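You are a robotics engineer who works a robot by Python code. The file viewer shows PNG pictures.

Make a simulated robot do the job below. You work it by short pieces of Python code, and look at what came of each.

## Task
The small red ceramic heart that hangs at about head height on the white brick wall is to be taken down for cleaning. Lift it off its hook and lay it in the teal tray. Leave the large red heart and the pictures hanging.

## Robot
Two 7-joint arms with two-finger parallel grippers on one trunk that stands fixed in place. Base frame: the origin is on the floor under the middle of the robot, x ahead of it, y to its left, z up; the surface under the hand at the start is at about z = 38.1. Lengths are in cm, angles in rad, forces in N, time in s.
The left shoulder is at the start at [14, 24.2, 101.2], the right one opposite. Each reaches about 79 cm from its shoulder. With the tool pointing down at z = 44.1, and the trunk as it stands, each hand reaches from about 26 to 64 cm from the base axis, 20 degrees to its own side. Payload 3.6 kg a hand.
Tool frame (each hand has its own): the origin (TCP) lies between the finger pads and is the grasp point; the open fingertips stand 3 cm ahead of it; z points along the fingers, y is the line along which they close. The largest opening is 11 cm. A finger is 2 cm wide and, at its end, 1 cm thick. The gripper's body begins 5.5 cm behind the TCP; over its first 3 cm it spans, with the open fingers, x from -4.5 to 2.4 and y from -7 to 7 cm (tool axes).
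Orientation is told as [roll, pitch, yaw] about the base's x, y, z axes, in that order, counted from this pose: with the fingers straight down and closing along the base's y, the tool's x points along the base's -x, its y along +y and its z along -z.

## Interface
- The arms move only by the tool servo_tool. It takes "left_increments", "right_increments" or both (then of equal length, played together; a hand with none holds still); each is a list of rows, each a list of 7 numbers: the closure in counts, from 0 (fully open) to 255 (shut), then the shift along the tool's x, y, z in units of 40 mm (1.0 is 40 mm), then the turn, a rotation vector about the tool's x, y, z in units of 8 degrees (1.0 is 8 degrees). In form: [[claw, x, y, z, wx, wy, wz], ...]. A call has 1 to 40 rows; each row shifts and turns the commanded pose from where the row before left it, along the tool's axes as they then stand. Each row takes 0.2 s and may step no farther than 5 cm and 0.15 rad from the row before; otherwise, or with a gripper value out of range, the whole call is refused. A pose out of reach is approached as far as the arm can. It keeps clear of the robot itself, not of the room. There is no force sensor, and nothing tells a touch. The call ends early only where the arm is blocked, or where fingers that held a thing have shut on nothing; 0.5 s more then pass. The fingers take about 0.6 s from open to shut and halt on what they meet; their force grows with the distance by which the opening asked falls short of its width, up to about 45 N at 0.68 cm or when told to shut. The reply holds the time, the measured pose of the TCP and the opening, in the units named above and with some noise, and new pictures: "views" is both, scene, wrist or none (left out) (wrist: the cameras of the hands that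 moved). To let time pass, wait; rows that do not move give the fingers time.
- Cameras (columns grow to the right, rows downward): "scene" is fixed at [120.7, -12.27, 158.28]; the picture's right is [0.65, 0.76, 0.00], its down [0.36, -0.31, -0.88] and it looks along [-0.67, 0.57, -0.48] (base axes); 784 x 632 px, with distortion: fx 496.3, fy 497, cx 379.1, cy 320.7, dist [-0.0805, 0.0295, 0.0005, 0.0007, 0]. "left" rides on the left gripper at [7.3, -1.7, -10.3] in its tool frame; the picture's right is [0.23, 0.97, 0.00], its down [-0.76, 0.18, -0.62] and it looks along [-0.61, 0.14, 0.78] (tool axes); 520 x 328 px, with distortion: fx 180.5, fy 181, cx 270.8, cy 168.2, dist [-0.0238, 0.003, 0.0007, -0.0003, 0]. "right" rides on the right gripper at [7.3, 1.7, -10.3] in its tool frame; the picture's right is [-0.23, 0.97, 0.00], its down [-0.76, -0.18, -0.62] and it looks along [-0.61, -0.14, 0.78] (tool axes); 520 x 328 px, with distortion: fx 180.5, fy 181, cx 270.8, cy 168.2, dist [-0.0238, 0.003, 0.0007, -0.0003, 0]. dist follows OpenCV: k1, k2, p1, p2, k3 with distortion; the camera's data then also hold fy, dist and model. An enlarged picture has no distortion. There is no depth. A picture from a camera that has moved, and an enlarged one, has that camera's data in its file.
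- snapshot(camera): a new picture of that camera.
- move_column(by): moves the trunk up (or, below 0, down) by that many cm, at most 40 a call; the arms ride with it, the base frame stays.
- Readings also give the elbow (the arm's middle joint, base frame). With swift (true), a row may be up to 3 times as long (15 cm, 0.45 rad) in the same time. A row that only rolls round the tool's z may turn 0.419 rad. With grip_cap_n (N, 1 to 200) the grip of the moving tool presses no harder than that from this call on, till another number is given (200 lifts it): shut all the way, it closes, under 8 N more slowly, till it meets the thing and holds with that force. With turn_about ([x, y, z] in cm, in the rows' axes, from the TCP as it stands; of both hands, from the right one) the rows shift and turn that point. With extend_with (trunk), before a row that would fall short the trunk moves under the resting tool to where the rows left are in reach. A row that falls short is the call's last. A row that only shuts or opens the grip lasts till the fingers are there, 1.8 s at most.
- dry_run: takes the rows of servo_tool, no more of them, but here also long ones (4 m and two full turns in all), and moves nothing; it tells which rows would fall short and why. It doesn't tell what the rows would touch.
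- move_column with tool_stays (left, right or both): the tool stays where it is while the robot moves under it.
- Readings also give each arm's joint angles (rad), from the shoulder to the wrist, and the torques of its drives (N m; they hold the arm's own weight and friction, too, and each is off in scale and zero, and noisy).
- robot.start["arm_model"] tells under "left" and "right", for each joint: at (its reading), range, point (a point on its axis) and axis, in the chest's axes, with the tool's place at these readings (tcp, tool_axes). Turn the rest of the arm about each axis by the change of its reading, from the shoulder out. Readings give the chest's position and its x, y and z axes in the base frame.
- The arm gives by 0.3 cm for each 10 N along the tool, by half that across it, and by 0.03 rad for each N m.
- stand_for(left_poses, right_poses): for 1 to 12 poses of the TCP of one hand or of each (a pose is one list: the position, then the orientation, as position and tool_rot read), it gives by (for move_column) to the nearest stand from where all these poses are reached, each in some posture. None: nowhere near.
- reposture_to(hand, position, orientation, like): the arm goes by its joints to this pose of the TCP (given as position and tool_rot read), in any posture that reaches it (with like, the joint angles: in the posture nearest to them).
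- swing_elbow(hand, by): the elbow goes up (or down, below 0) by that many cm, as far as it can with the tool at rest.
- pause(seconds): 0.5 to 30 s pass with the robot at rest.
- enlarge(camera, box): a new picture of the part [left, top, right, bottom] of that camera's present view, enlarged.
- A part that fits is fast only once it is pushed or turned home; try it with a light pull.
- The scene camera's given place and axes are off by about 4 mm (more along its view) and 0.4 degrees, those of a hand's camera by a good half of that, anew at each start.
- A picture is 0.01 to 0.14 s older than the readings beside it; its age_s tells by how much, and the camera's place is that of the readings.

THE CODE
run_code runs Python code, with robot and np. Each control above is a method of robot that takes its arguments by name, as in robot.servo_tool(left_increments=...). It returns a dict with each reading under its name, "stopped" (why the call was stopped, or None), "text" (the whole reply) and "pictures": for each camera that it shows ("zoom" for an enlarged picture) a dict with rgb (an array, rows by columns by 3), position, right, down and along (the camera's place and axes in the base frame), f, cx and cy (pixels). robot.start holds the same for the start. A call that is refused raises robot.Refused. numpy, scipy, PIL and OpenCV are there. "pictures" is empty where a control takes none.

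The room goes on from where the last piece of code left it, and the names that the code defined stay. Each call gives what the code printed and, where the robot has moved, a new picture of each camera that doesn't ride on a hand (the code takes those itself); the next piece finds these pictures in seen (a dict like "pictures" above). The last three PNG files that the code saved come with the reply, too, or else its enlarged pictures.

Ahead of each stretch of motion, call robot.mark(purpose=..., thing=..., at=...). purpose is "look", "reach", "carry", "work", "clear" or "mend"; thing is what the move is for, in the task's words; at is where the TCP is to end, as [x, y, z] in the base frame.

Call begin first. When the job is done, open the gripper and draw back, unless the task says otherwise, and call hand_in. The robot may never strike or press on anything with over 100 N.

Request:
begin()

```text
The code runs in /workdir/runs/start0.
time: 0.0
left_position: [36.01, 40.46, 72.47]
left_tool_rot: [-0.003, -0.001, -0.001]
left_finger_gap: 10.98
left_joint angles: [0.161, 1.897, -0.435, 2.368, 1.614, -1.063, 1.127]
left_joint torques: [5.44, 10.44, 4.83, 1.05, 0.11, -0.11, -0.08]
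left_elbow: [18.25, 54.48, 109.61]
right_position: [46.7, 9.34, 75.88]
right_tool_rot: [-0.001, 0.002, -0.003]
right_finger_gap: 11.02
right_joint angles: [1.73, -0.021, -1.597, 1.593, -2.356, 1.871, -2.117]
right_joint torques: [14.27, -0.72, 6.85, 0.78, -0.08, -0.13, 0.15]
right_elbow: [44.17, -20.36, 95.38]
trunk travel left (down, up): [-13.2, 63.2]
chest position: [12.7, 1.19, 102.73]
chest axes: [[0.9395, -0.0042, -0.3427], [0.0006, 0.9999, -0.0105], [0.3427, 0.0096, 0.9394]]
at 0 s; pictures: scene
```

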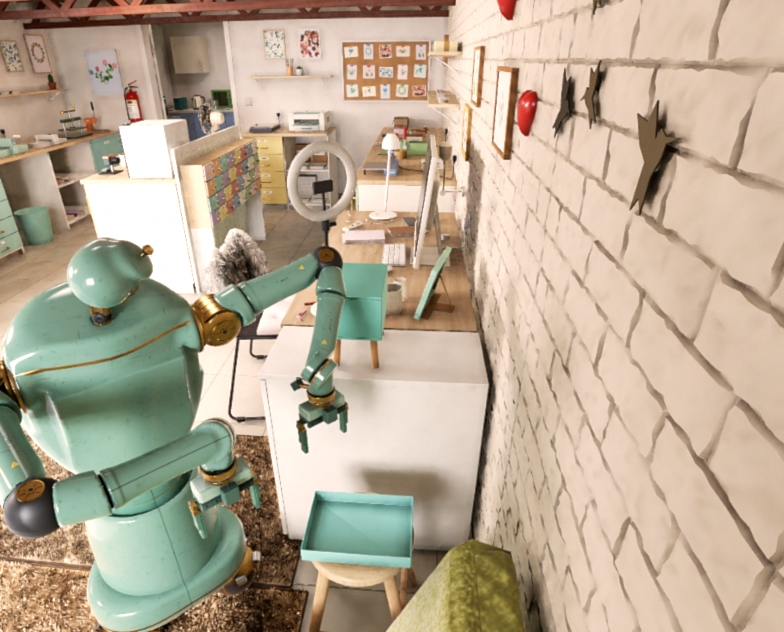

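```python
from PIL import Image
import json
s=robot.start
print(s.keys())
print(s['arm_model'])
print({k:v for k,v in s['pictures']['scene'].items() if k!='rgb'})
r=robot.enlarge(camera='scene',box=[480,60,590,160]); Image.fromarray(r['pictures']['zoom']['rgb']).save('z1.png'); z1=r['pictures']['zoom']
print({k:v for k,v in z1.items() if k!='rgb'})
r=robot.snapshot(camera='left'); L0=r['pictures']['left']; Image.fromarray(L0['rgb']).save('l.png')
r=robot.snapshot(camera='right'); R0=r['pictures']['right']; Image.fromarray(R0['rgb']).save('r.png')
print(r['text'])
```

```text
dict_keys(['stopped', 'text', 'time', 'left_position', 'left_tool_rot', 'left_finger_gap', 'left_joint angles', 'left_joint torques', 'left_elbow', 'right_position', 'right_tool_rot', 'right_finger_gap', 'right_joint angles', 'right_joint torques', 'right_elbow', 'trunk travel left (down, up)', 'chest position', 'chest axes', 'pictures', 'arm_model'])
{'left': {'at': [0.16092, 1.89682, -0.43476, 2.36859, 1.61373, -1.06291, 1.12783], 'range': [[-1.15192, 2.96706], [-0.40143, 2.56563], [-2.56563, 2.56563], [0.03491, 2.51327], [-2.86234, 2.86234], [-2.86234, 2.86234], [-3.00197, 3.00197]], 'point': [[1.6, 16.32, -0.88], [1.57, 23.12, -0.81], [1.04, 31.96, 2.23], [2.6, 52.98, 8.63], [11.04, 49.88, 5.09], [24.97, 38.57, -2.76], [26.9, 38.66, -7.91]], 'axis': [[0.0036, -0.9999, -0.0098], [0.986, 0.0019, 0.1668], [0.0568, -0.944, -0.3251], [-0.273, 0.2986, -0.9145], [-0.7112, 0.5775, 0.4009], [-0.906, -0.3797, 0.1872], [-0.3512, -0.0177, 0.9361]], 'slides': [False, False, False, False, False, False, False], 'tcp': [31.64, 38.9, -20.54], 'tool_axes': [[-0.9363, 0.0004, -0.3512], [-0.0059, 0.9998, 0.0167], [0.3512, 0.0177, -0.9361]]}, 'right': {'at': [1.72997, -0.02147, -1.5961, 1.59296, -2.35602, 1.87169, -2.11639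], 'range': [[-1.15192, 2.96706], [-0.40143, 2.56563], [-2.56563, 2.56563], [0.03491, 2.51327], [-2.86234, 2.86234], [-2.86234, 2.86234], [-3.00197, 3.00197]], 'point': [[1.72, -18.42, -1.22], [1.75, -25.22, -1.29], [10.97, -25.0, 0.26], [32.45, -21.58, 3.81], [34.93, -12.24, 4.09], [34.1, 7.32, 3.65], [36.01, 7.44, -1.51]], 'axis': [[0.0036, -0.9999, -0.0098], [0.1652, 0.0103, -0.9862], [0.986, 0.0233, 0.1654], [-0.1657, 0.015, 0.9861], [-0.0424, 0.9989, -0.0223], [-0.5231, 0.4626, -0.7159], [0.3464, 0.0217, -0.9378]], 'slides': [False, False, False, False, False, False, False], 'tcp': [40.68, 7.74, -14.17], 'tool_axes': [[-0.9381, 0.0033, -0.3465], [-0.0044, 0.9998, 0.0215], [0.3464, 0.0217, -0.9378]]}}
{'position': array([120.7 , -12.27, 158.28]), 'right': array([0.6475, 0.7621, 0.    ]), 'down': array([ 0.3646, -0.3097, -0.8782]), 'along': array([-0.6693,  0.5686, -0.4784]), 'f': 496.3, 'cx': 379.1, 'cy': 320.7, 'fy': 497.0, 'dist': array([-0.0805,  0.0295,  0.0005,  0.0007,  0.    ]), 'model': 'radial', 'age_s': 0.047}
{'position': array([120.7 , -12.27, 158.28]), 'right': array([0.6475, 0.7621, 0.    ]), 'down': array([ 0.3646, -0.3097, -0.8782]), 'along': array([-0.6693,  0.5686, -0.4784]), 'f': 2957.8, 'cx': -560.8, 'cy': 1603.7, 'age_s': 0.047}
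taken
at 0 s; pictures: z1.png, l.png, r.png
```

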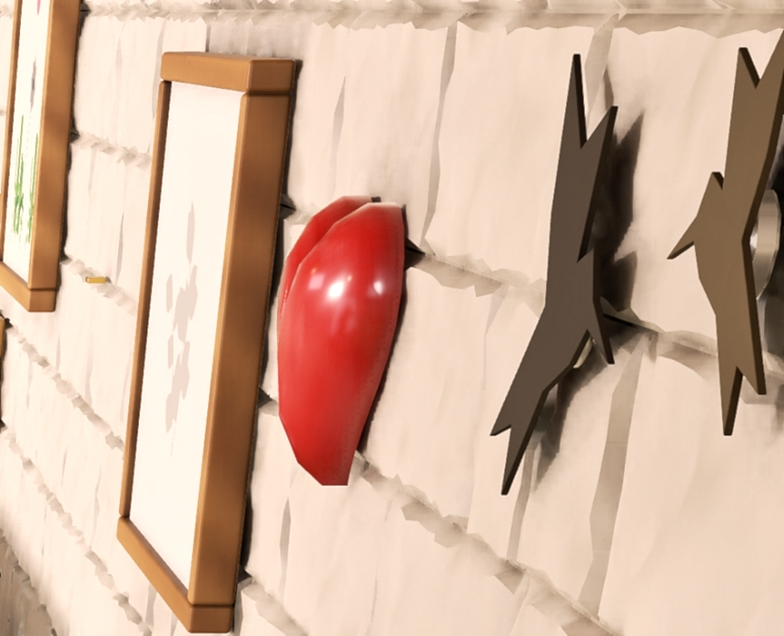

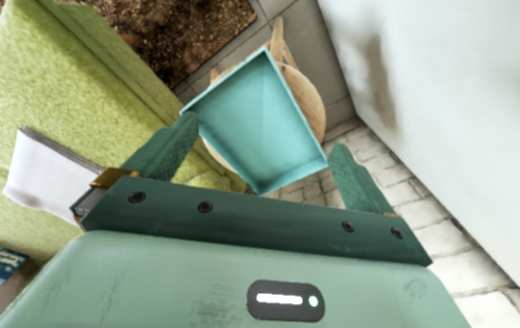

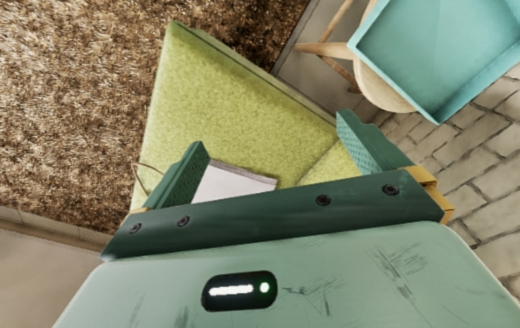

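```python
def zoom(cam,box,name):
    r=robot.enlarge(camera=cam,box=box); z=r['pictures']['zoom']; Image.fromarray(z['rgb']).save(name); return z
z2=zoom('scene',[430,0,690,210],'z2.png')
z3=zoom('scene',[280,460,500,632],'z3.png')
z4=zoom('scene',[240,230,560,490],'z4.png')
for p in (L0,R0): print({k:v for k,v in p.items() if k!='rgb'})
```

```text
{'position': array([28.58, 38.82, 82.83]), 'right': array([-0.2259,  0.9741, -0.0034]), 'down': array([0.7603, 0.1785, 0.6245]), 'along': array([ 0.609 ,  0.1386, -0.781 ]), 'f': 180.5, 'cx': 270.8, 'cy': 168.2, 'fy': 181.0, 'dist': array([-0.0238,  0.003 ,  0.0007, -0.0003,  0.    ]), 'model': 'radial', 'age_s': 0.038}
{'position': array([39.21, 10.87, 86.3 ]), 'right': array([2.299e-01, 9.732e-01, 1.000e-04]), 'down': array([ 0.7627, -0.1803,  0.6212]), 'along': array([ 0.6045, -0.1427, -0.7837]), 'f': 180.5, 'cx': 270.8, 'cy': 168.2, 'fy': 181.0, 'dist': array([-0.0238,  0.003 ,  0.0007, -0.0003,  0.    ]), 'model': 'radial', 'age_s': 0.048}
at 0 s; pictures: z2.png, z3.png, z4.png
```

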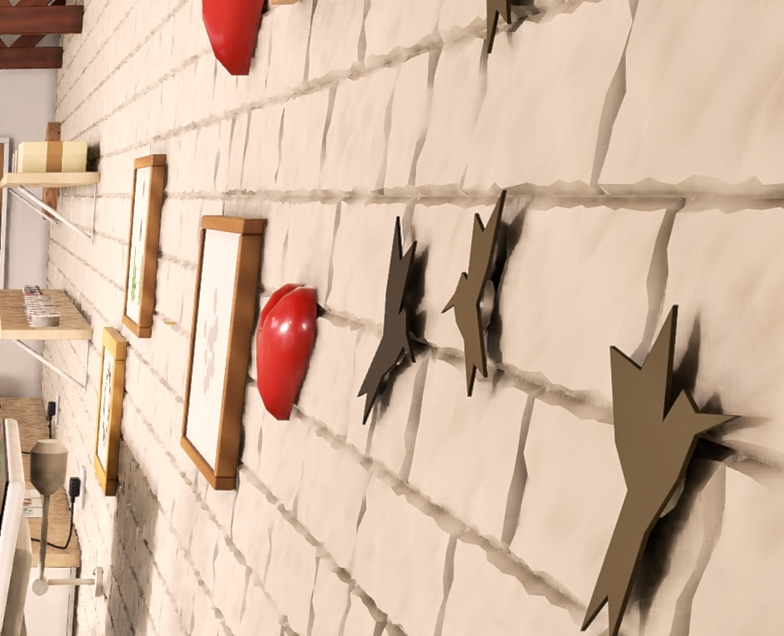

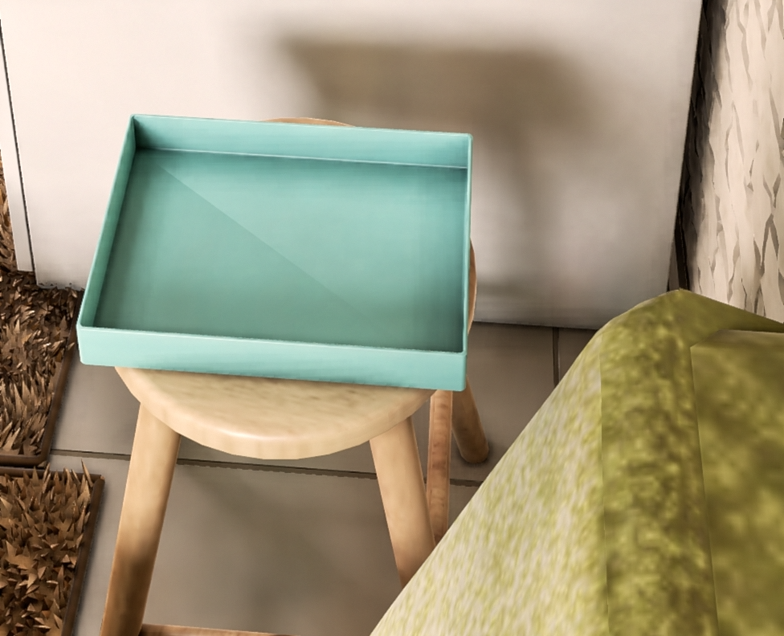

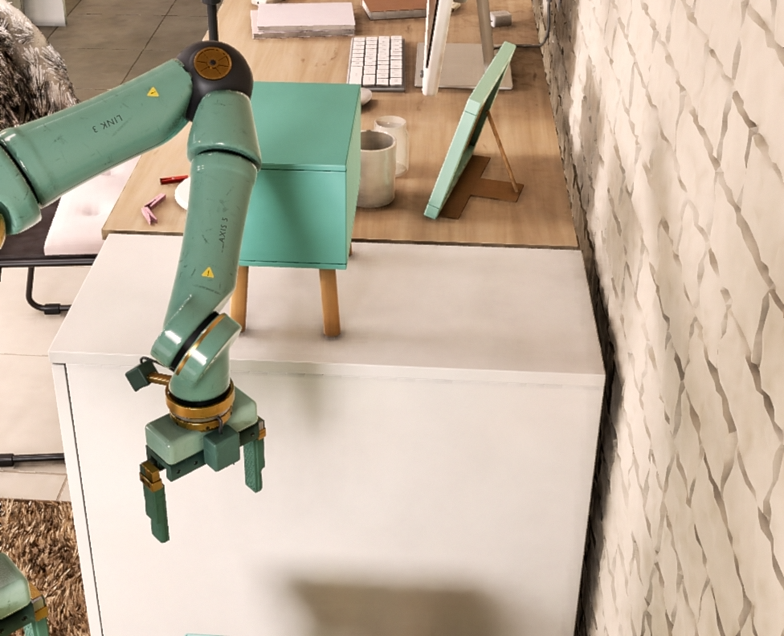

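```python
import cv2
from scipy.spatial.transform import Rotation as Rot
np.set_printoptions(precision=2,suppress=True)
S0=s['pictures']['scene']
def ray(p,u,v):
    K=np.array([[p['f'],0,p['cx']],[0,p.get('fy',p['f']),p['cy']],[0,0,1.]])
    d=np.array(p.get('dist',np.zeros(5)),float)
    x,y=cv2.undistortPoints(np.array([[[u,v]]],float),K,d)[0,0]
    w=x*p['right']+y*p['down']+p['along']
    return np.array(p['position'],float),w/np.linalg.norm(w)
def proj(p,X):
    X=np.atleast_2d(X)-p['position']
    c=np.stack([X@p['right'],X@p['down'],X@p['along']],1)
    K=np.array([[p['f'],0,p['cx']],[0,p.get('fy',p['f']),p['cy']],[0,0,1.]])
    d=np.array(p.get('dist',np.zeros(5)),float)
    return cv2.projectPoints(c,np.zeros(3),np.zeros(3),K,d)[0][:,0]
def tri(obs):
    A=np.zeros((3,3));b=np.zeros(3);rs=[ray(*o) for o in obs]
    for o,d in rs:
        M=np.eye(3)-np.outer(d,d);A+=M;b+=M@o
    X=np.linalg.solve(A,b)
    return X,[round(float(np.linalg.norm(np.cross(X-o,d))),2) for o,d in rs]
def onz(p,u,v,z):
    o,d=ray(p,u,v);return o+d*(z-o[2])/d[2]
print('near-left',tri([(z3,78,326),(L0,181,111),(R0,348,45)]))
print('far-left',tri([(z3,133,115),(L0,266,46)]))
print('far-right',tri([(z3,472,135),(L0,328,165)]))
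print('near-right',tri([(z3,465,353),(L0,260,195),(R0,438,124)]))
# wall/floor
print('floor pts',onz(z3,688,290,0),onz(L0,358,117,0),onz(L0,327,133,0),onz(R0,400,114,0),onz(R0,380,127,0))
print('cab bottom',onz(z3,37,286,0),onz(z3,590,328,0))
# wall direction from the mortar lines
def plane(p,a,b):
    n=np.cross(ray(p,*a)[1],ray(p,*b)[1]);return n/np.linalg.norm(n)
for a,b in [((300,410),(580,610)),((245,465),(390,630)),((330,318),(600,420)),((200,125),(480,30))]:
    n=plane(z2,a,b);d=np.cross(n,[0,0,1]);d/=np.linalg.norm(d);print(d,np.degrees(np.arctan2(d[1],d[0])))
print(ray(z1,345,330))
```

```text
near-left (array([45.48, 24.43, 47.55]), [0.79, 0.41, 0.84])
far-left (array([31.6 , 38.93, 47.32]), [0.44, 0.44])
far-right (array([51.81, 58.72, 47.77]), [0.21, 0.21])
near-right (array([65.52, 44.58, 47.93]), [0.35, 0.44, 0.44])
floor pts [51.75 92.82  0.  ] [52.89 87.28 -0.  ] [64.31 76.22  0.  ] [87.07 65.81  0.  ] [92.24 56.86  0.  ]
cab bottom [ 6.68 40.52  0.  ] [48.12 81.56  0.  ]
[-0.71  0.71  0.  ] 135.05366841299903
[-0.7   0.71  0.  ] 134.59349371596227
[-0.71  0.7   0.  ] 135.2165498653329
[ 0.69 -0.72  0.  ] -45.99623161175872
(array([120.7 , -12.27, 158.28]), array([-0.56,  0.83, -0.09]))
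at 0 s; pictures: none, as the robot has not moved
```

```python
n=np.array([1,1,0])/2**.5; t=np.array([-1,1,0])/2**.5; up=np.array([0,0,1.])
W=np.stack([n,t,up])
def w(X): return W@np.array(X,float)
def b(X): return W.T@np.array(X,float)
def onn(p,u,v,D):
    o,d=ray(p,u,v);return o+d*(D-o@n)/(d@n)
def ont(p,u,v,D):
    o,d=ray(p,u,v);return o+d*(D-o@t)/(d@t)
print(w(onz(z3,37,286,0)),w(onz(z3,590,328,0)))
print('cab corner',w(ont(z4,604,375,23.8)),w(ont(z4,50,352,23.8)))
for D in (98,99,100,101):
    print(D,'top near',w(onn(z1,403,205,D)),'top far',w(onn(z1,372,197,D)),'tip',w(onn(z1,348,485,D)),'big tip',w(onn(z2,248,74,D)))
R_home=np.array([[-1,0,0],[0,1,0],[0,0,-1.]]).T
def R_of(rpy): return Rot.from_euler('xyz',rpy).as_matrix()@R_home
def rpy_of(R): return Rot.from_matrix(R@R_home.T).as_euler('xyz')
Rg=np.stack([-up,t,n],1); print(np.linalg.det(Rg),rpy_of(Rg))
Rg2=np.stack([up,-t,n],1)
for R in (Rg,Rg2):
    P=[list(b([x,11,z]))+list(rpy_of(R)) for x,z in ((80,149),(96,149),(96,153))]
    print(robot.stand_for(left_poses=P)['text'])
za=zoom('scene',[470,85,510,117],'za.png')
zb=zoom('scene',[495,85,560,140],'zb.png')
zc=zoom('scene',[480,0,545,52],'zc.png')
```

```text
[33.37 23.93  0.  ] [91.7  23.65  0.  ]
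cab corner [98.42 23.8  74.52] [31.35 23.8  74.04]
98 top near [ 98.     8.18 152.56] top far [ 98.    13.02 152.51] tip [ 98.    10.56 144.13] big tip [ 98.    46.87 166.63]
99 top near [ 99.    12.97 152.29] top far [ 99.    18.04 152.24] tip [ 99.    15.46 143.46] big tip [ 99.    53.47 167.02]
100 top near [100.    17.77 152.02] top far [100.    23.06 151.97] tip [100.    20.37 142.8 ] big tip [100.    60.08 167.41]
101 top near [101.    22.56 151.75] top far [101.    28.08 151.7 ] tip [101.    25.27 142.13] big tip [101.    66.69 167.81]
solution.py:74: UserWarning: Gimbal lock detected. Setting third angle to zero since it is not possible to uniquely determine all angles.
0.9999999999999999 [ 0.79 -1.57  0.  ]
by: None
by: None
at 0 s; pictures: scene, za.png, zb.png, zc.png
```

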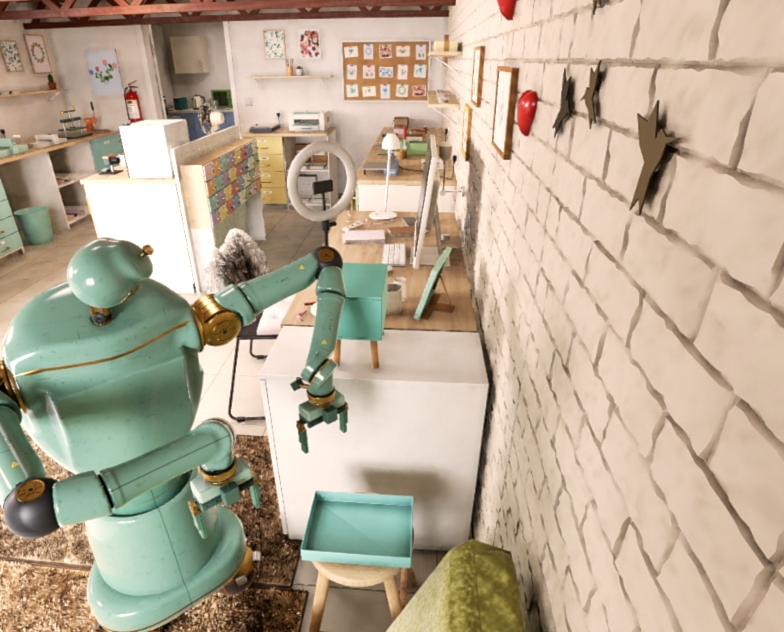

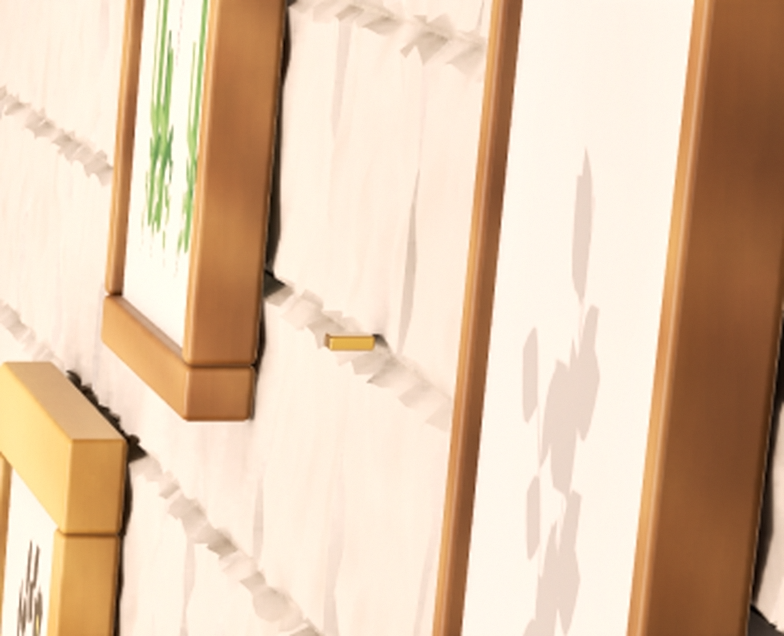

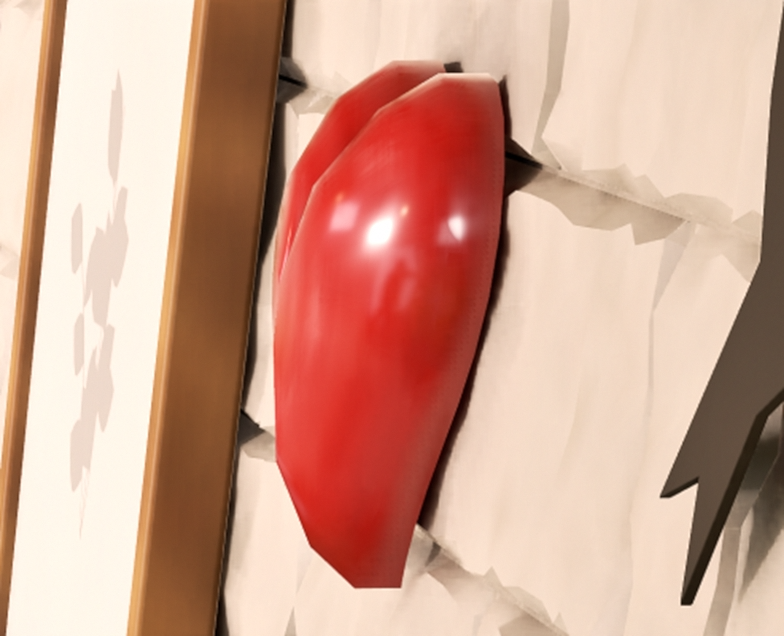

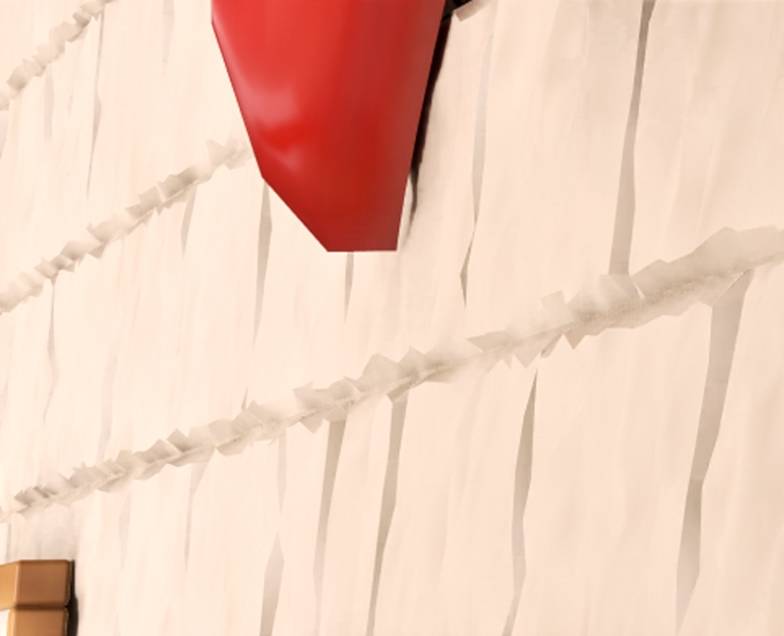

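```python
import warnings; warnings.filterwarnings('ignore')
for name,R in (('camdown',Rg),('camup',Rg2)):
  for x in (70,80,85,90,93,96):
    out=[]
    for tt in (0,10,20):
        P=[[float(v) for v in list(b([x,tt,149]))+list(rpy_of(R))]]
        out.append(robot.stand_for(left_poses=P)['text'])
    print(name,x,out)
```

```text
camdown 70 ['by: 10.0', 'by: 10.0', 'by: 10.0']
camdown 80 ['by: 30.0', 'by: 20.0', 'by: 20.0']
camdown 85 ['by: 40.0', 'by: 40.0', 'by: 40.0']
camdown 90 ['by: 40.0', 'by: 40.0', 'by: 40.0']
camdown 93 ['by: None', 'by: 40.0', 'by: 40.0']
camdown 96 ['by: None', 'by: None', 'by: None']
camup 70 ['by: 10.0', 'by: 10.0', 'by: 10.0']
camup 80 ['by: 30.0', 'by: 20.0', 'by: 20.0']
camup 85 ['by: 40.0', 'by: 40.0', 'by: 40.0']
camup 90 ['by: 40.0', 'by: 40.0', 'by: 40.0']
camup 93 ['by: None', 'by: 40.0', 'by: 40.0']
camup 96 ['by: None', 'by: None', 'by: None']
at 0 s; pictures: scene
```

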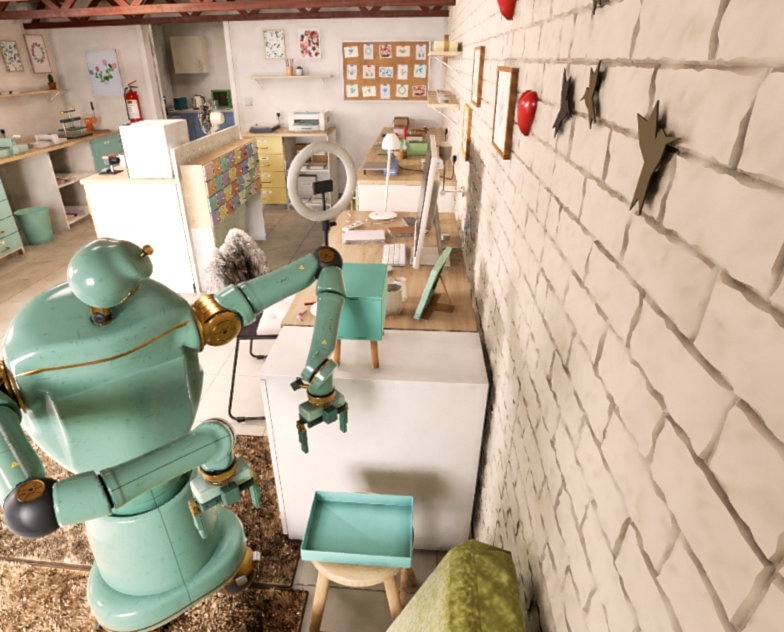

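```python
def pose6(X,R): return [float(v) for v in list(X)+list(rpy_of(R))]
for z in (146,149,152):
  for x in (93,94,95,96):
    print(z,x,[robot.stand_for(left_poses=[pose6(b([x,tt,z]),Rg)])['text'] for tt in (8,12,16)])
AM=s['arm_model']['left']
def fk(q,AM=AM):
    R=np.eye(3);p=np.zeros(3);pts=[]
    for i in range(7):
        a=np.array(AM['axis'][i]);a=a/np.linalg.norm(a);c=np.array(AM['point'][i])
        pts.append(R@c+p)
        Ri=Rot.from_rotvec(a*(q[i]-AM['at'][i])).as_matrix()
        p=p+R@(c-Ri@c);R=R@Ri
    return R@np.array(AM['tcp'])+p,R@np.array(AM['tool_axes']).T,np.array(pts)
C=np.array(s['chest position']);CA=np.array(s['chest axes']).T
X,R,pts=fk(s['left_joint angles']);print(CA@X+C,CA@R,pts@CA.T+C)
def rows_between(X0,R0,X1,R1,claw):
    d=R0.T@(np.array(X1)-X0)/4; rv=Rot.from_matrix(R0.T@R1).as_rotvec()/np.radians(8)
    return [claw]+[float(v) for v in d]+[float(v) for v in rv]
X0=np.array(s['left_position']);Rs=R_of(s['left_tool_rot'])
print(robot.dry_run(left_increments=[rows_between(X0,Rs,b([95,12,149]),Rg,0)])['text'])
```

```text
146 93 ['by: 40.0', 'by: 40.0', 'by: 40.0']
146 94 ['by: 40.0', 'by: 40.0', 'by: 40.0']
146 95 ['by: None', 'by: 40.0', 'by: 40.0']
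146 96 ['by: None', 'by: None', 'by: None']
149 93 ['by: 40.0', 'by: 40.0', 'by: 40.0']
149 94 ['by: 40.0', 'by: 40.0', 'by: 40.0']
149 95 ['by: None', 'by: None', 'by: None']
149 96 ['by: None', 'by: None', 'by: None']
152 93 ['by: 50.0', 'by: 50.0', 'by: 50.0']
152 94 ['by: 50.0', 'by: 50.0', 'by: 50.0']
152 95 ['by: None', 'by: None', 'by: None']
152 96 ['by: None', 'by: None', 'by: None']
[35.41 39.78 72.18] [[-1.    0.    0.01]
 [ 0.    1.    0.01]
 [-0.01  0.01 -1.  ]] [[ 13.91  17.49 101.18]
 [ 13.91  24.29 101.19]
 [ 14.46  33.16 104.13]
 [ 18.13  54.24 109.39]
 [ 24.85  51.07 103.21]
 [ 35.24  39.64  91.17]
 [ 35.29  39.68  85.67]]
left hand would fall short: row 1 (row 1: the arm is stretched; short by 11.8 cm and 0.227 rad; the last pose is in reach with the trunk moved by 25.0 cm; with extend_with the robot looks for a place from which the rows are in reach)
at 0 s; pictures: scene
```

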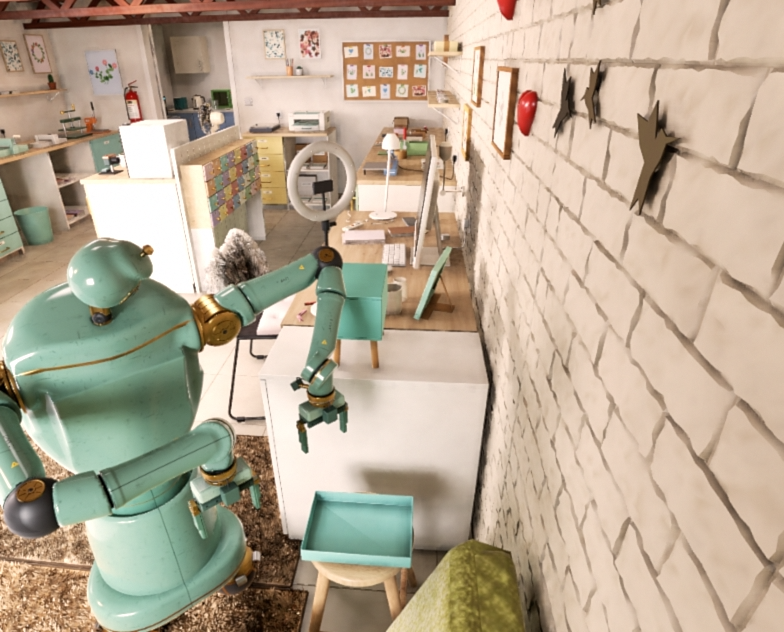

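```python
for R in (Rg,Rg2):
 for P in ([94,12,149],[96,12,149],[97,12,149],[96,12,152],[97,12,152],[98,15,152]):
    print(P,robot.dry_run(left_increments=[rows_between(X0,Rs,b(P),R,0)])['text'][40:200])
for z in (48,50):
  for yaw in (0,0.785):
    print(robot.stand_for(left_poses=[[48.6,41.7,z,0,0,yaw]])['text'],robot.dry_run(left_increments=[rows_between(X0,Rs,[48.6,41.7,z],R_of([0,0,yaw]),0)])['text'])
```

```text
[94, 12, 149] : the arm is stretched; short by 10.8 cm and 0.209 rad; the last pose is in reach with the trunk moved by 20.0 cm; with extend_with the robot looks for a place 
[96, 12, 149] : the arm is stretched; short by 12.8 cm and 0.244 rad; the last pose is in reach with the trunk moved by 25.0 cm; with extend_with the robot looks for a place 
[97, 12, 149] : the arm is stretched; short by 13.8 cm and 0.262 rad; the last pose is in reach with the trunk moved by 30.0 cm; with extend_with the robot looks for a place 
[96, 12, 152] : the arm is stretched; short by 15.8 cm and 0.314 rad; the last pose is in reach with the trunk moved by 30.0 cm; with extend_with the robot looks for a place 
[97, 12, 152] : the arm is stretched; short by 16.8 cm and 0.332 rad; the last pose is in reach with the trunk moved by 35.0 cm; with extend_with the robot looks for a place 
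[98, 15, 152] : the arm is stretched; short by 18.2 cm and 0.349 rad; the last pose is in reach with the trunk moved by 40.0 cm; with extend_with the robot looks for a place 
[94, 12, 149] : joint 2 at its end (1 is at the shoulder); short by 9.2 cm and 0.262 rad; the last pose is in reach with the trunk moved by 20.0 cm; with extend_with the robo
[96, 12, 149] : the arm is stretched; short by 11.2 cm and 0.332 rad; the last pose is in reach with the trunk moved by 25.0 cm; with extend_with the robot looks for a place 
[97, 12, 149] : joint 2 at its end (1 is at the shoulder); short by 12.2 cm and 0.367 rad; the last pose is in reach with the trunk moved by 30.0 cm; with extend_with the rob
[96, 12, 152] : joint 2 at its end (1 is at the shoulder); short by 14.0 cm and 0.419 rad; the last pose is in reach with the trunk moved by 30.0 cm; with extend_with the rob
[97, 12, 152] : joint 2 at its end (1 is at the shoulder); short by 15.1 cm and 0.419 rad; the last pose is in reach with the trunk moved by 35.0 cm; with extend_with the rob
[98, 15, 152] : the arm is stretched; short by 16.1 cm and 0.436 rad; the last pose is in reach with the trunk moved by 40.0 cm; with extend_with the robot looks for a place 
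by: -10.0 every row is in reach
by: -10.0 every row is in reach
by: -10.0 every row is in reach
by: -10.0 every row is in reach
at 0 s; pictures: scene
```

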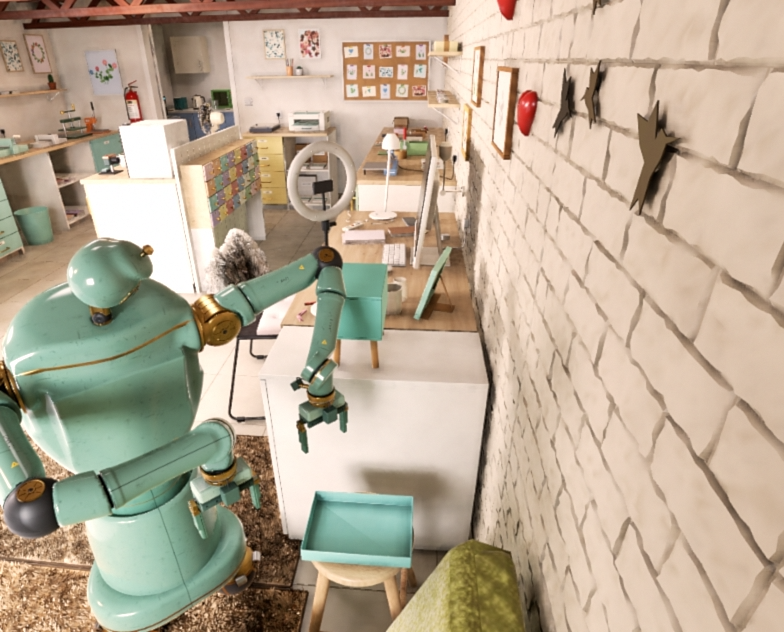

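```python
robot.mark(purpose='reach',thing='small red ceramic heart',at=[36.0,40.5,112.5])
r=robot.move_column(by=40); print(r['text']); cur=r
```

```text
time: 5.5
left_position: [36.08, 40.39, 112.32]
left_tool_rot: [-0.005, -0.003, -0.001]
left_finger_gap: 10.98
left_joint angles: [-0.803, 2.206, 0.145, 2.005, 1.915, -0.826, 0.916]
left_joint torques: [10.84, 5.88, 4.5, -0.37, 0.22, -0.2, -0.04]
left_elbow: [18.45, 49.03, 152.54]
right_position: [46.64, 9.2, 115.97]
right_tool_rot: [-0.001, 0.002, -0.003]
right_finger_gap: 11.02
right_joint angles: [1.642, -0.148, -1.939, 1.098, -1.773, 1.485, -2.367]
right_joint torques: [17.0, 0.87, 5.87, -1.55, -0.06, -0.01, 0.12]
right_elbow: [32.81, -16.72, 142.63]
trunk travel left (down, up): [-53.2, 23.2]
chest position: [1.63, 1.6, 142.84]
chest axes: [[0.9997, -0.0005, -0.0255], [0.0002, 0.9999, -0.011], [0.0255, 0.011, 0.9996]]
at 6 s; pictures: scene
```

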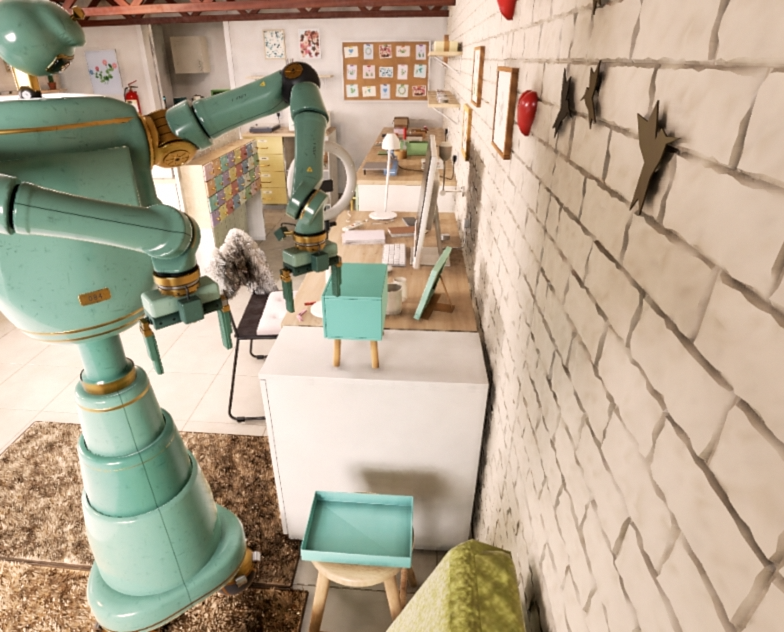

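```python
from scipy.spatial.transform import Slerp
def path_rows(X0,R0,poses,claw):
    rows=[];X,R=np.array(X0,float),R0
    for i,(X1,R1) in enumerate(poses):
        c=claw[i] if hasattr(claw,'__len__') else claw
        rows.append(rows_between(X,R,X1,R1,int(c)));X,R=np.array(X1,float),R1
    return rows
def seg(X0,R0,X1,R1,N,ease=True,ctrl=None):
    sl=Slerp([0,1],Rot.from_matrix([R0,R1]));out=[]
    for k in range(1,N+1):
        u=k/N
        if ease: u=0.5*u+0.5*(3*u*u-2*u**3)
        X=(1-u)*np.array(X0)+u*np.array(X1) if ctrl is None else (1-u)**2*np.array(X0)+2*u*(1-u)*np.array(ctrl)+u*u*np.array(X1)
        out.append((X,sl(min(u,1)).as_matrix()))
    return out
def here(r): return np.array(r['left_position']),R_of(r['left_tool_rot'])
X0,Rs=here(cur)
for R in (Rg,Rg2):
    ps=seg(X0,Rs,b([80,12,149]),R,20)+[(b(p),R) for p in ([90,12,149],[95,12,149],[96,12,149],[96,12,151],[96,12,153],[97,12,153],[98,12,153])]
    print(robot.dry_run(left_increments=path_rows(X0,Rs,ps,0))['text'])
r=robot.snapshot(camera='left'); L1=r['pictures']['left']; Image.fromarray(L1['rgb']).resize((1040,656),Image.LANCZOS).save('l.png')
```

```text
left hand would fall short: row 27 (row 27: the arm is stretched; short by 0.8 cm and 0.0 rad; the last pose is in reach with the trunk moved by 5.0 cm; with extend_with the robot looks for a place from which the rows are in reach)
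left hand would fall short: row 27 (row 27: the arm is stretched; short by 0.9 cm and 0.0 rad; the last pose is in reach with the trunk moved by 5.0 cm; with extend_with the robot looks for a place from which the rows are in reach)
at 6 s; pictures: scene, l.png
```

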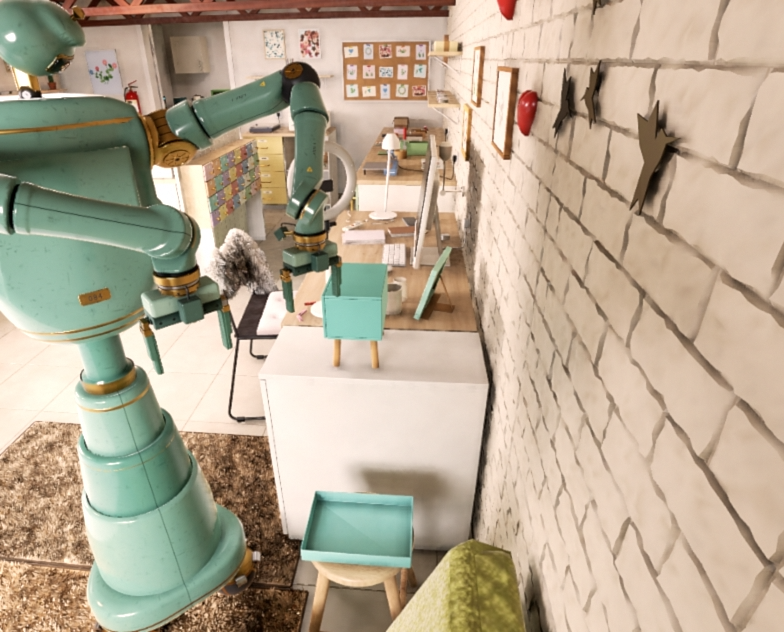

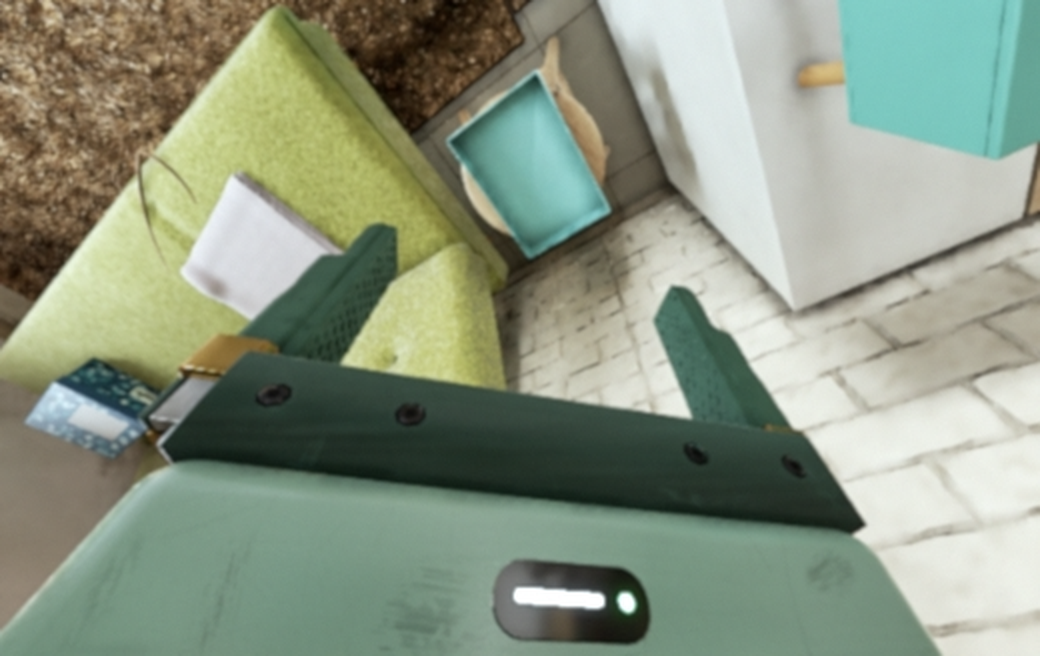

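```python
print(w(tri([(L1,795/2,311/2),(z4,604,375)])[0]))
P=b([79,12,149])
ps=seg(X0,Rs,P,Rg,17)
rows=path_rows(X0,Rs,ps,0)
robot.mark(purpose='reach',thing='small red ceramic heart',at=[float(v) for v in P])
cur=robot.servo_tool(left_increments=rows,views='wrist');print(cur['text'])
L2=cur['pictures']['left']; Image.fromarray(L2['rgb']).resize((1040,656),Image.LANCZOS).save('l.png')
print(proj(L2,b([98,12,148])))
```

```text
[98.54 24.69 73.79]
time: 10.1
left_position: [46.93, 64.01, 149.25]
left_tool_rot: [-1.976, -1.568, 2.767]
left_finger_gap: 10.98
left_joint angles: [0.18, 1.845, -0.145, 1.909, 0.565, -1.271, 2.005]
left_joint torques: [6.85, 13.64, 7.74, -1.23, -0.71, -0.48, -0.04]
left_elbow: [4.28, 54.29, 150.03]
right_position: [46.67, 9.34, 115.99]
right_tool_rot: [-0.001, 0.001, -0.003]
right_finger_gap: 11.02
right_joint angles: [1.646, -0.147, -1.939, 1.1, -1.773, 1.487, -2.367]
right_joint torques: [16.68, 0.81, 5.44, -1.88, -0.1, -0.13, 0.14]
right_elbow: [33.1, -16.89, 142.48]
left joints allow a turn about the tool's z of: [5.76, -6.109]
trunk travel left (down, up): [-53.2, 23.2]
chest position: [1.58, 1.62, 142.82]
chest axes: [[0.9997, -0.0005, -0.0255], [0.0002, 0.9999, -0.011], [0.0255, 0.011, 0.9996]]
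[[272.8   78.19]]
at 10 s; pictures: scene, l.png
```

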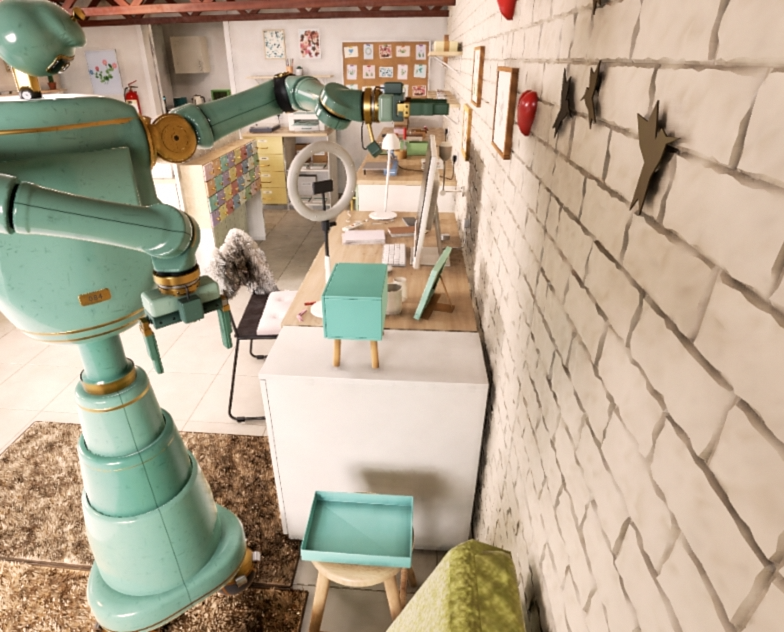

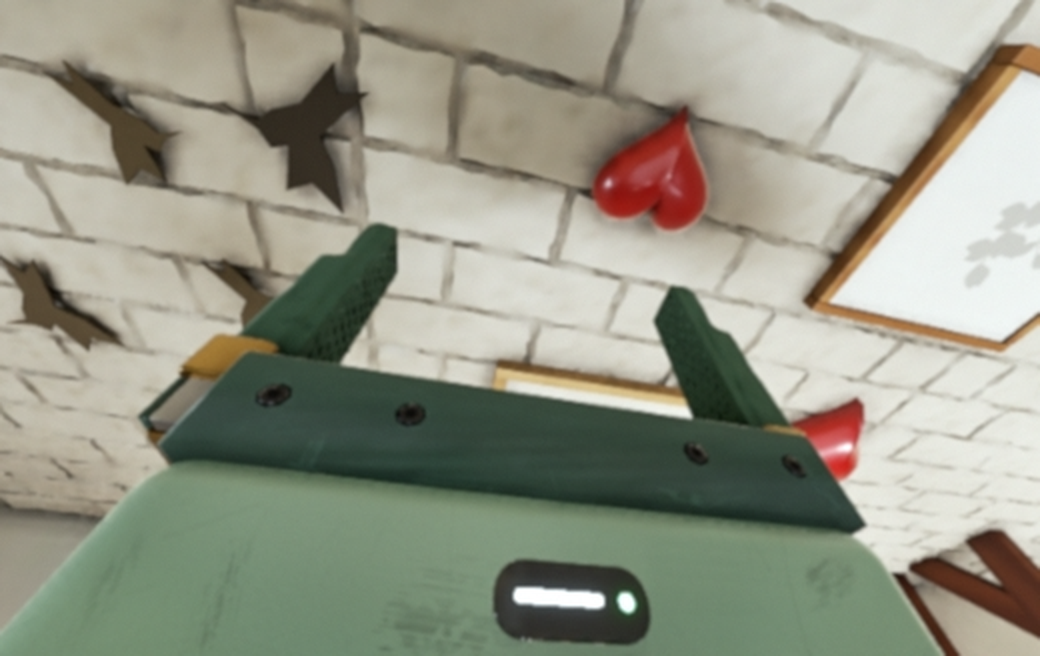

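```python
zl=zoom('left',[270,42,390,122],'zl.png')
print(zl['rgb'].shape,{k:v for k,v in zl.items() if k!='rgb'})
zs=zoom('scene',[400,55,550,160],'zs.png')
def rect(p,D,t0,t1,z0,z1,sc=30):
    T,Z=np.meshgrid(np.arange(t1,t0,-1/sc),np.arange(z1,z0,-1/sc))
    X=np.stack([np.full(T.size,D),T.ravel(),Z.ravel()],1)@W
    uv=proj(p,X).astype(np.float32)
    im=cv2.remap(np.ascontiguousarray(p['rgb']),uv[:,0].reshape(T.shape),uv[:,1].reshape(T.shape),cv2.INTER_CUBIC)
    return im
Image.fromarray(rect(L2,99.5,-25,75,125,195,9)).save('rect.png')
print(w(cur['left_position']))
```

```text
(327, 520, 3) {'position': array([ 41.01,  55.43, 141.92]), 'right': array([-0.69,  0.69, -0.23]), 'down': array([-0.57, -0.32,  0.76]), 'along': array([0.45, 0.65, 0.61]), 'f': 716.0, 'cx': 19.8, 'cy': 510.4, 'age_s': 0.04}
[ 78.45  12.08 149.25]
at 10 s; pictures: zl.png, zs.png, rect.png
```

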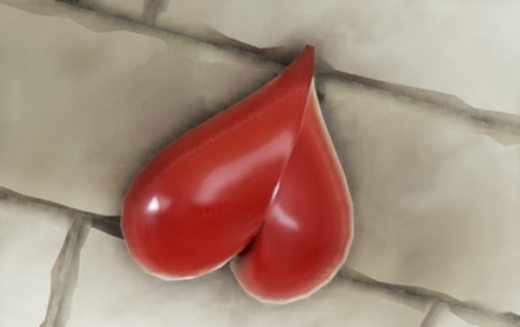

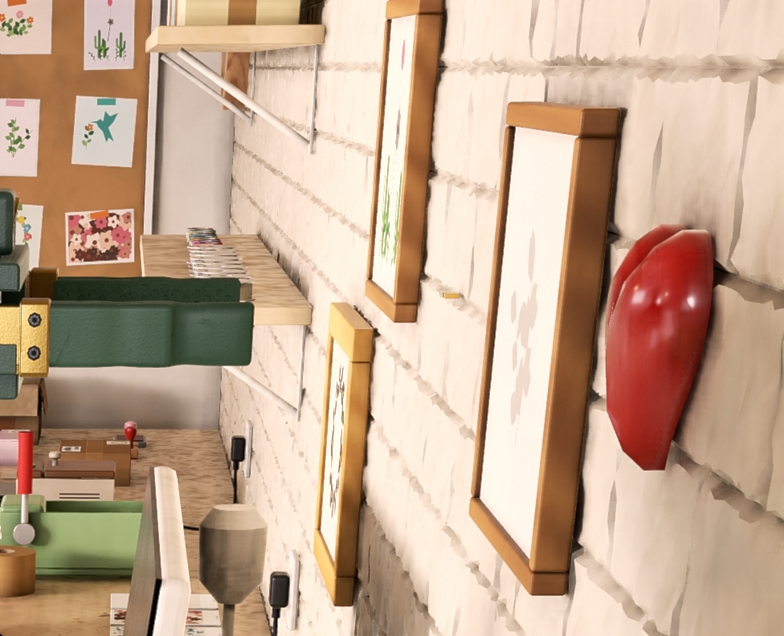

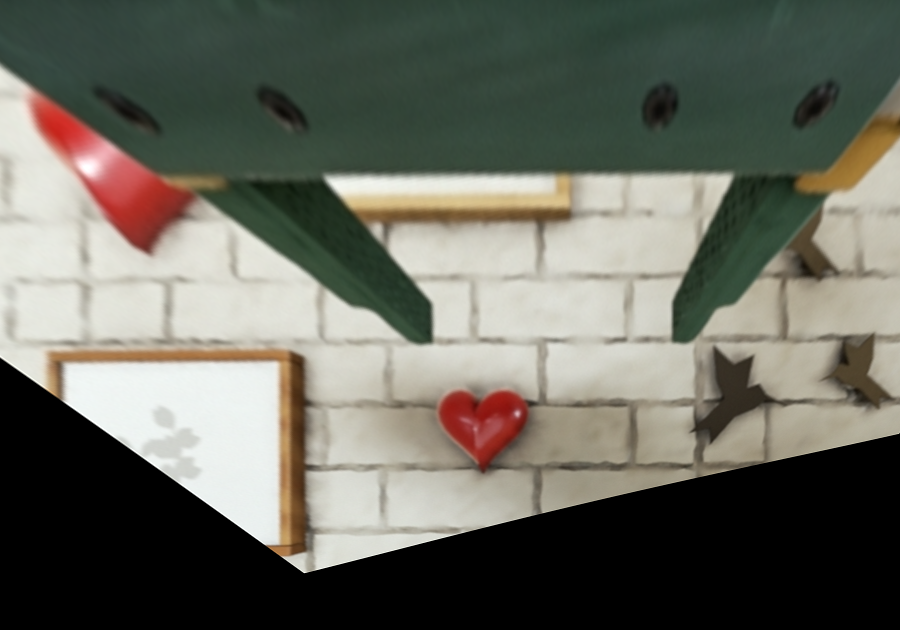

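```python
for nm,o in (('tip back',[(zb,402,587),(zl,307,46)]),('tip front',[(zb,355,588),(zl,313,46)]),('frame top front',[(z1,247,57),(L2,808/2+3,303/2+1)]),('big tip',[(zc,397,250),(L2,858/2,399/2)])):
    X,e=tri(o);print(nm,w(X),e)
im=rect(zl,99.3,14,28,140,154,60)
for k in range(15):
    cv2.line(im,(k*60,0),(k*60,840),(0,0,255),1);cv2.line(im,(0,k*60),(840,k*60),(0,0,255),1)
    cv2.putText(im,str(28-k),(k*60+2,14),0,0.45,(0,0,0));cv2.putText(im,str(154-k),(2,k*60+14+(14 if k==0 else 0)),0,0.45,(0,0,0))
Image.fromarray(im).save('rect.png')
# scene camera check on fingertip
Xc,Rc=here(cur)
for y in (-6.5,-5.5,5.5):
    print(y,proj(zs,[Xc+Rc@np.array([x,y,3]) for x in (-1,1)]).ravel())
print('tip near finger',w(ont(zs,253,303,5.6)),w(ont(zs,250,366,5.6)))
print('profile',[w(ont(zb,u,v,21.3)) for u,v in ((402,587),(355,588),(310,545),(277,460),(273,320))])
print('near lobe top',[w(ont(zb,u,v,18.8)) for u,v in ((492,73),(440,73))], 'far',[w(ont(zb,u,v,23.8)) for u,v in ((445,62),(393,61))])
print('near side',[w(ont(zb,u,v,16.4)) for u,v in ((503,140),(500,220))])
```

```text
tip back [100.25  21.56 142.57] [0.06, 0.06]
tip front [ 99.32  21.45 142.52] [0.09, 0.09]
frame top front [ 98.33  41.99 155.6 ] [0.46, 0.46]
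big tip [100.02  59.73 167.35] [0.05, 0.05]
-6.5 [249.93 304.16 246.28 363.97]
-5.5 [248.59 301.82 244.98 361.08]
5.5 [235.34 278.76 232.2  332.64]
tip near finger [ 81.58   5.6  150.31] [ 81.62   5.6  148.2 ]
profile [array([100.2 ,  21.3 , 142.66]), array([ 99.28,  21.3 , 142.63]), array([ 98.3 ,  21.3 , 143.43]), array([ 97.45,  21.3 , 144.99]), array([ 97.03,  21.3 , 147.53])]
near lobe top [array([100.03,  18.8 , 152.03]), array([ 99.08,  18.8 , 152.03])] far [array([100.14,  23.8 , 151.95]), array([ 99.14,  23.8 , 151.96])]
near side [array([ 99.89,  16.4 , 151.06]), array([100.05,  16.4 , 149.72])]
at 10 s; pictures: rect.png
```

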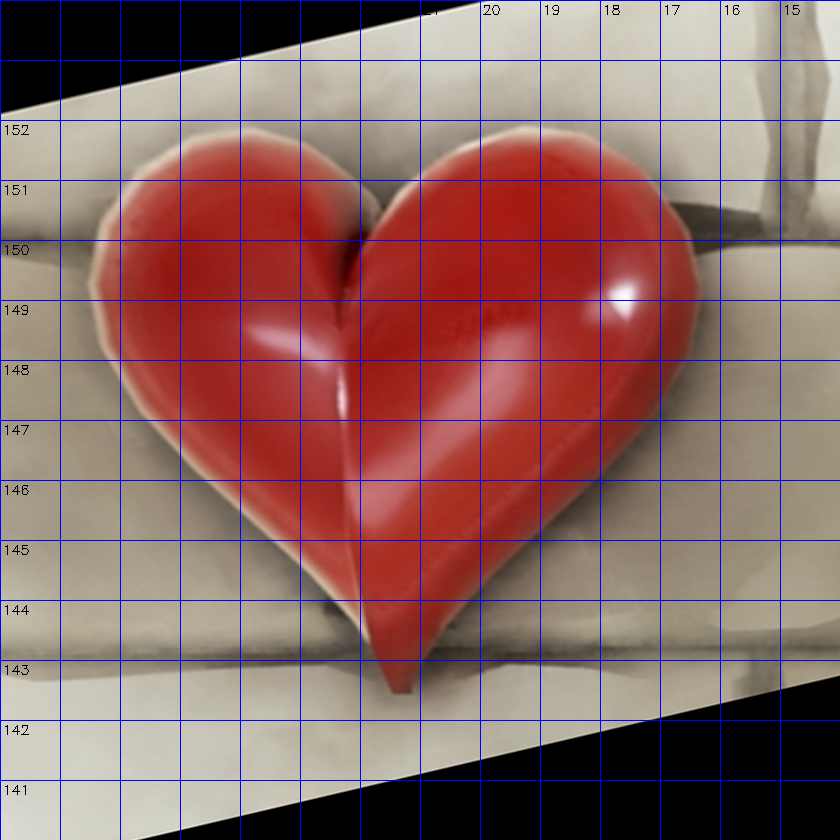

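```python
Xc,Rc=here(cur)
print(W@Rc*100)
for nn in (96.5,97,97.5,98):
    ps=[(b(p),Rg) for p in ([88,21.45,149.3],[93,21.45,149.3],[nn,21.45,149.3],[nn,21.45,150.3],[nn,21.45,151.3],[nn,21.45,152.3],[nn,21.45,153.3])]
    print(nn,robot.dry_run(left_increments=path_rows(Xc,Rc,ps,0))['text'])
# own model: the greatest depth for each height
from scipy.optimize import minimize
def maxreach(tt,z,dz=0,R=Rg,q0=None):
    C=np.array(cur['chest position'])+[0,0,dz];CA=np.array(cur['chest axes']).T
    def f(q):
        X,Rr,_=fk(q);return w(CA@X+C),CA@Rr
    def con(q):
        X,Rr=f(q);return np.r_[X[1]-tt,X[2]-z,20*Rot.from_matrix(R.T@Rr).as_rotvec()]
    o=minimize(lambda q:-f(q)[0][0],cur['left_joint angles'] if q0 is None else q0,constraints={'type':'eq','fun':con},bounds=AM['range'],method='SLSQP')
    return -o.fun,o.x
C=np.array(cur['chest position']);CA=np.array(cur['chest axes']).T
print(w(CA@fk(cur['left_joint angles'])[0]+C))
for dz in (0,4,8):
    for z in (149.3,152.3): print(dz,z,maxreach(21.45,z,dz))
```

```text
[[   0.11   -0.56  100.  ]
 [  -0.26  100.      0.56]
 [-100.     -0.26    0.11]]
96.5 every row is in reach
97 every row is in reach
97.5 left hand would fall short: row 4, 5, 6, 7 (row 4: joint 1 at its end (1 is at the shoulder); short by 1.1 cm and 0.0 rad; the last pose is in reach with the trunk moved by 5.0 cm; with extend_with the robot looks for a place from which the rows are in reach)
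98 left hand would fall short: row 3, 4, 5, 6, 7 (row 3: joint 1 at its end (1 is at the shoulder); short by 0.8 cm and 0.0 rad; no clear posture reaches the last pose from here; with extend_with the robot looks for a place from which the rows are in reach)
[ 77.36  11.82 149.09]
0 149.3 (np.float64(98.13533885146786), array([-1.15,  2.26, -0.  ,  0.27,  1.34,  0.07,  1.46]))
0 152.3 (np.float64(97.71501301670764), array([-1.13,  2.26,  0.08,  0.19,  0.22,  0.12,  2.46]))
4 149.3 (np.float64(98.17767099104522), array([-1.15,  2.18,  0.29,  0.42, -0.4 , -0.14,  3.  ]))
4 152.3 (np.float64(98.17022001520287), array([-1.15,  2.19,  0.38,  0.32, -0.53, -0.02,  3.  ]))
8 149.3 (np.float64(97.71459154526806), array([-1.15,  2.15,  0.25,  0.55, -0.3 , -0.29,  3.  ]))
8 152.3 (np.float64(98.11346181263185), array([-1.15,  2.17,  0.28,  0.45, -0.37, -0.18,  3.  ]))
at 10 s; pictures: scene
```

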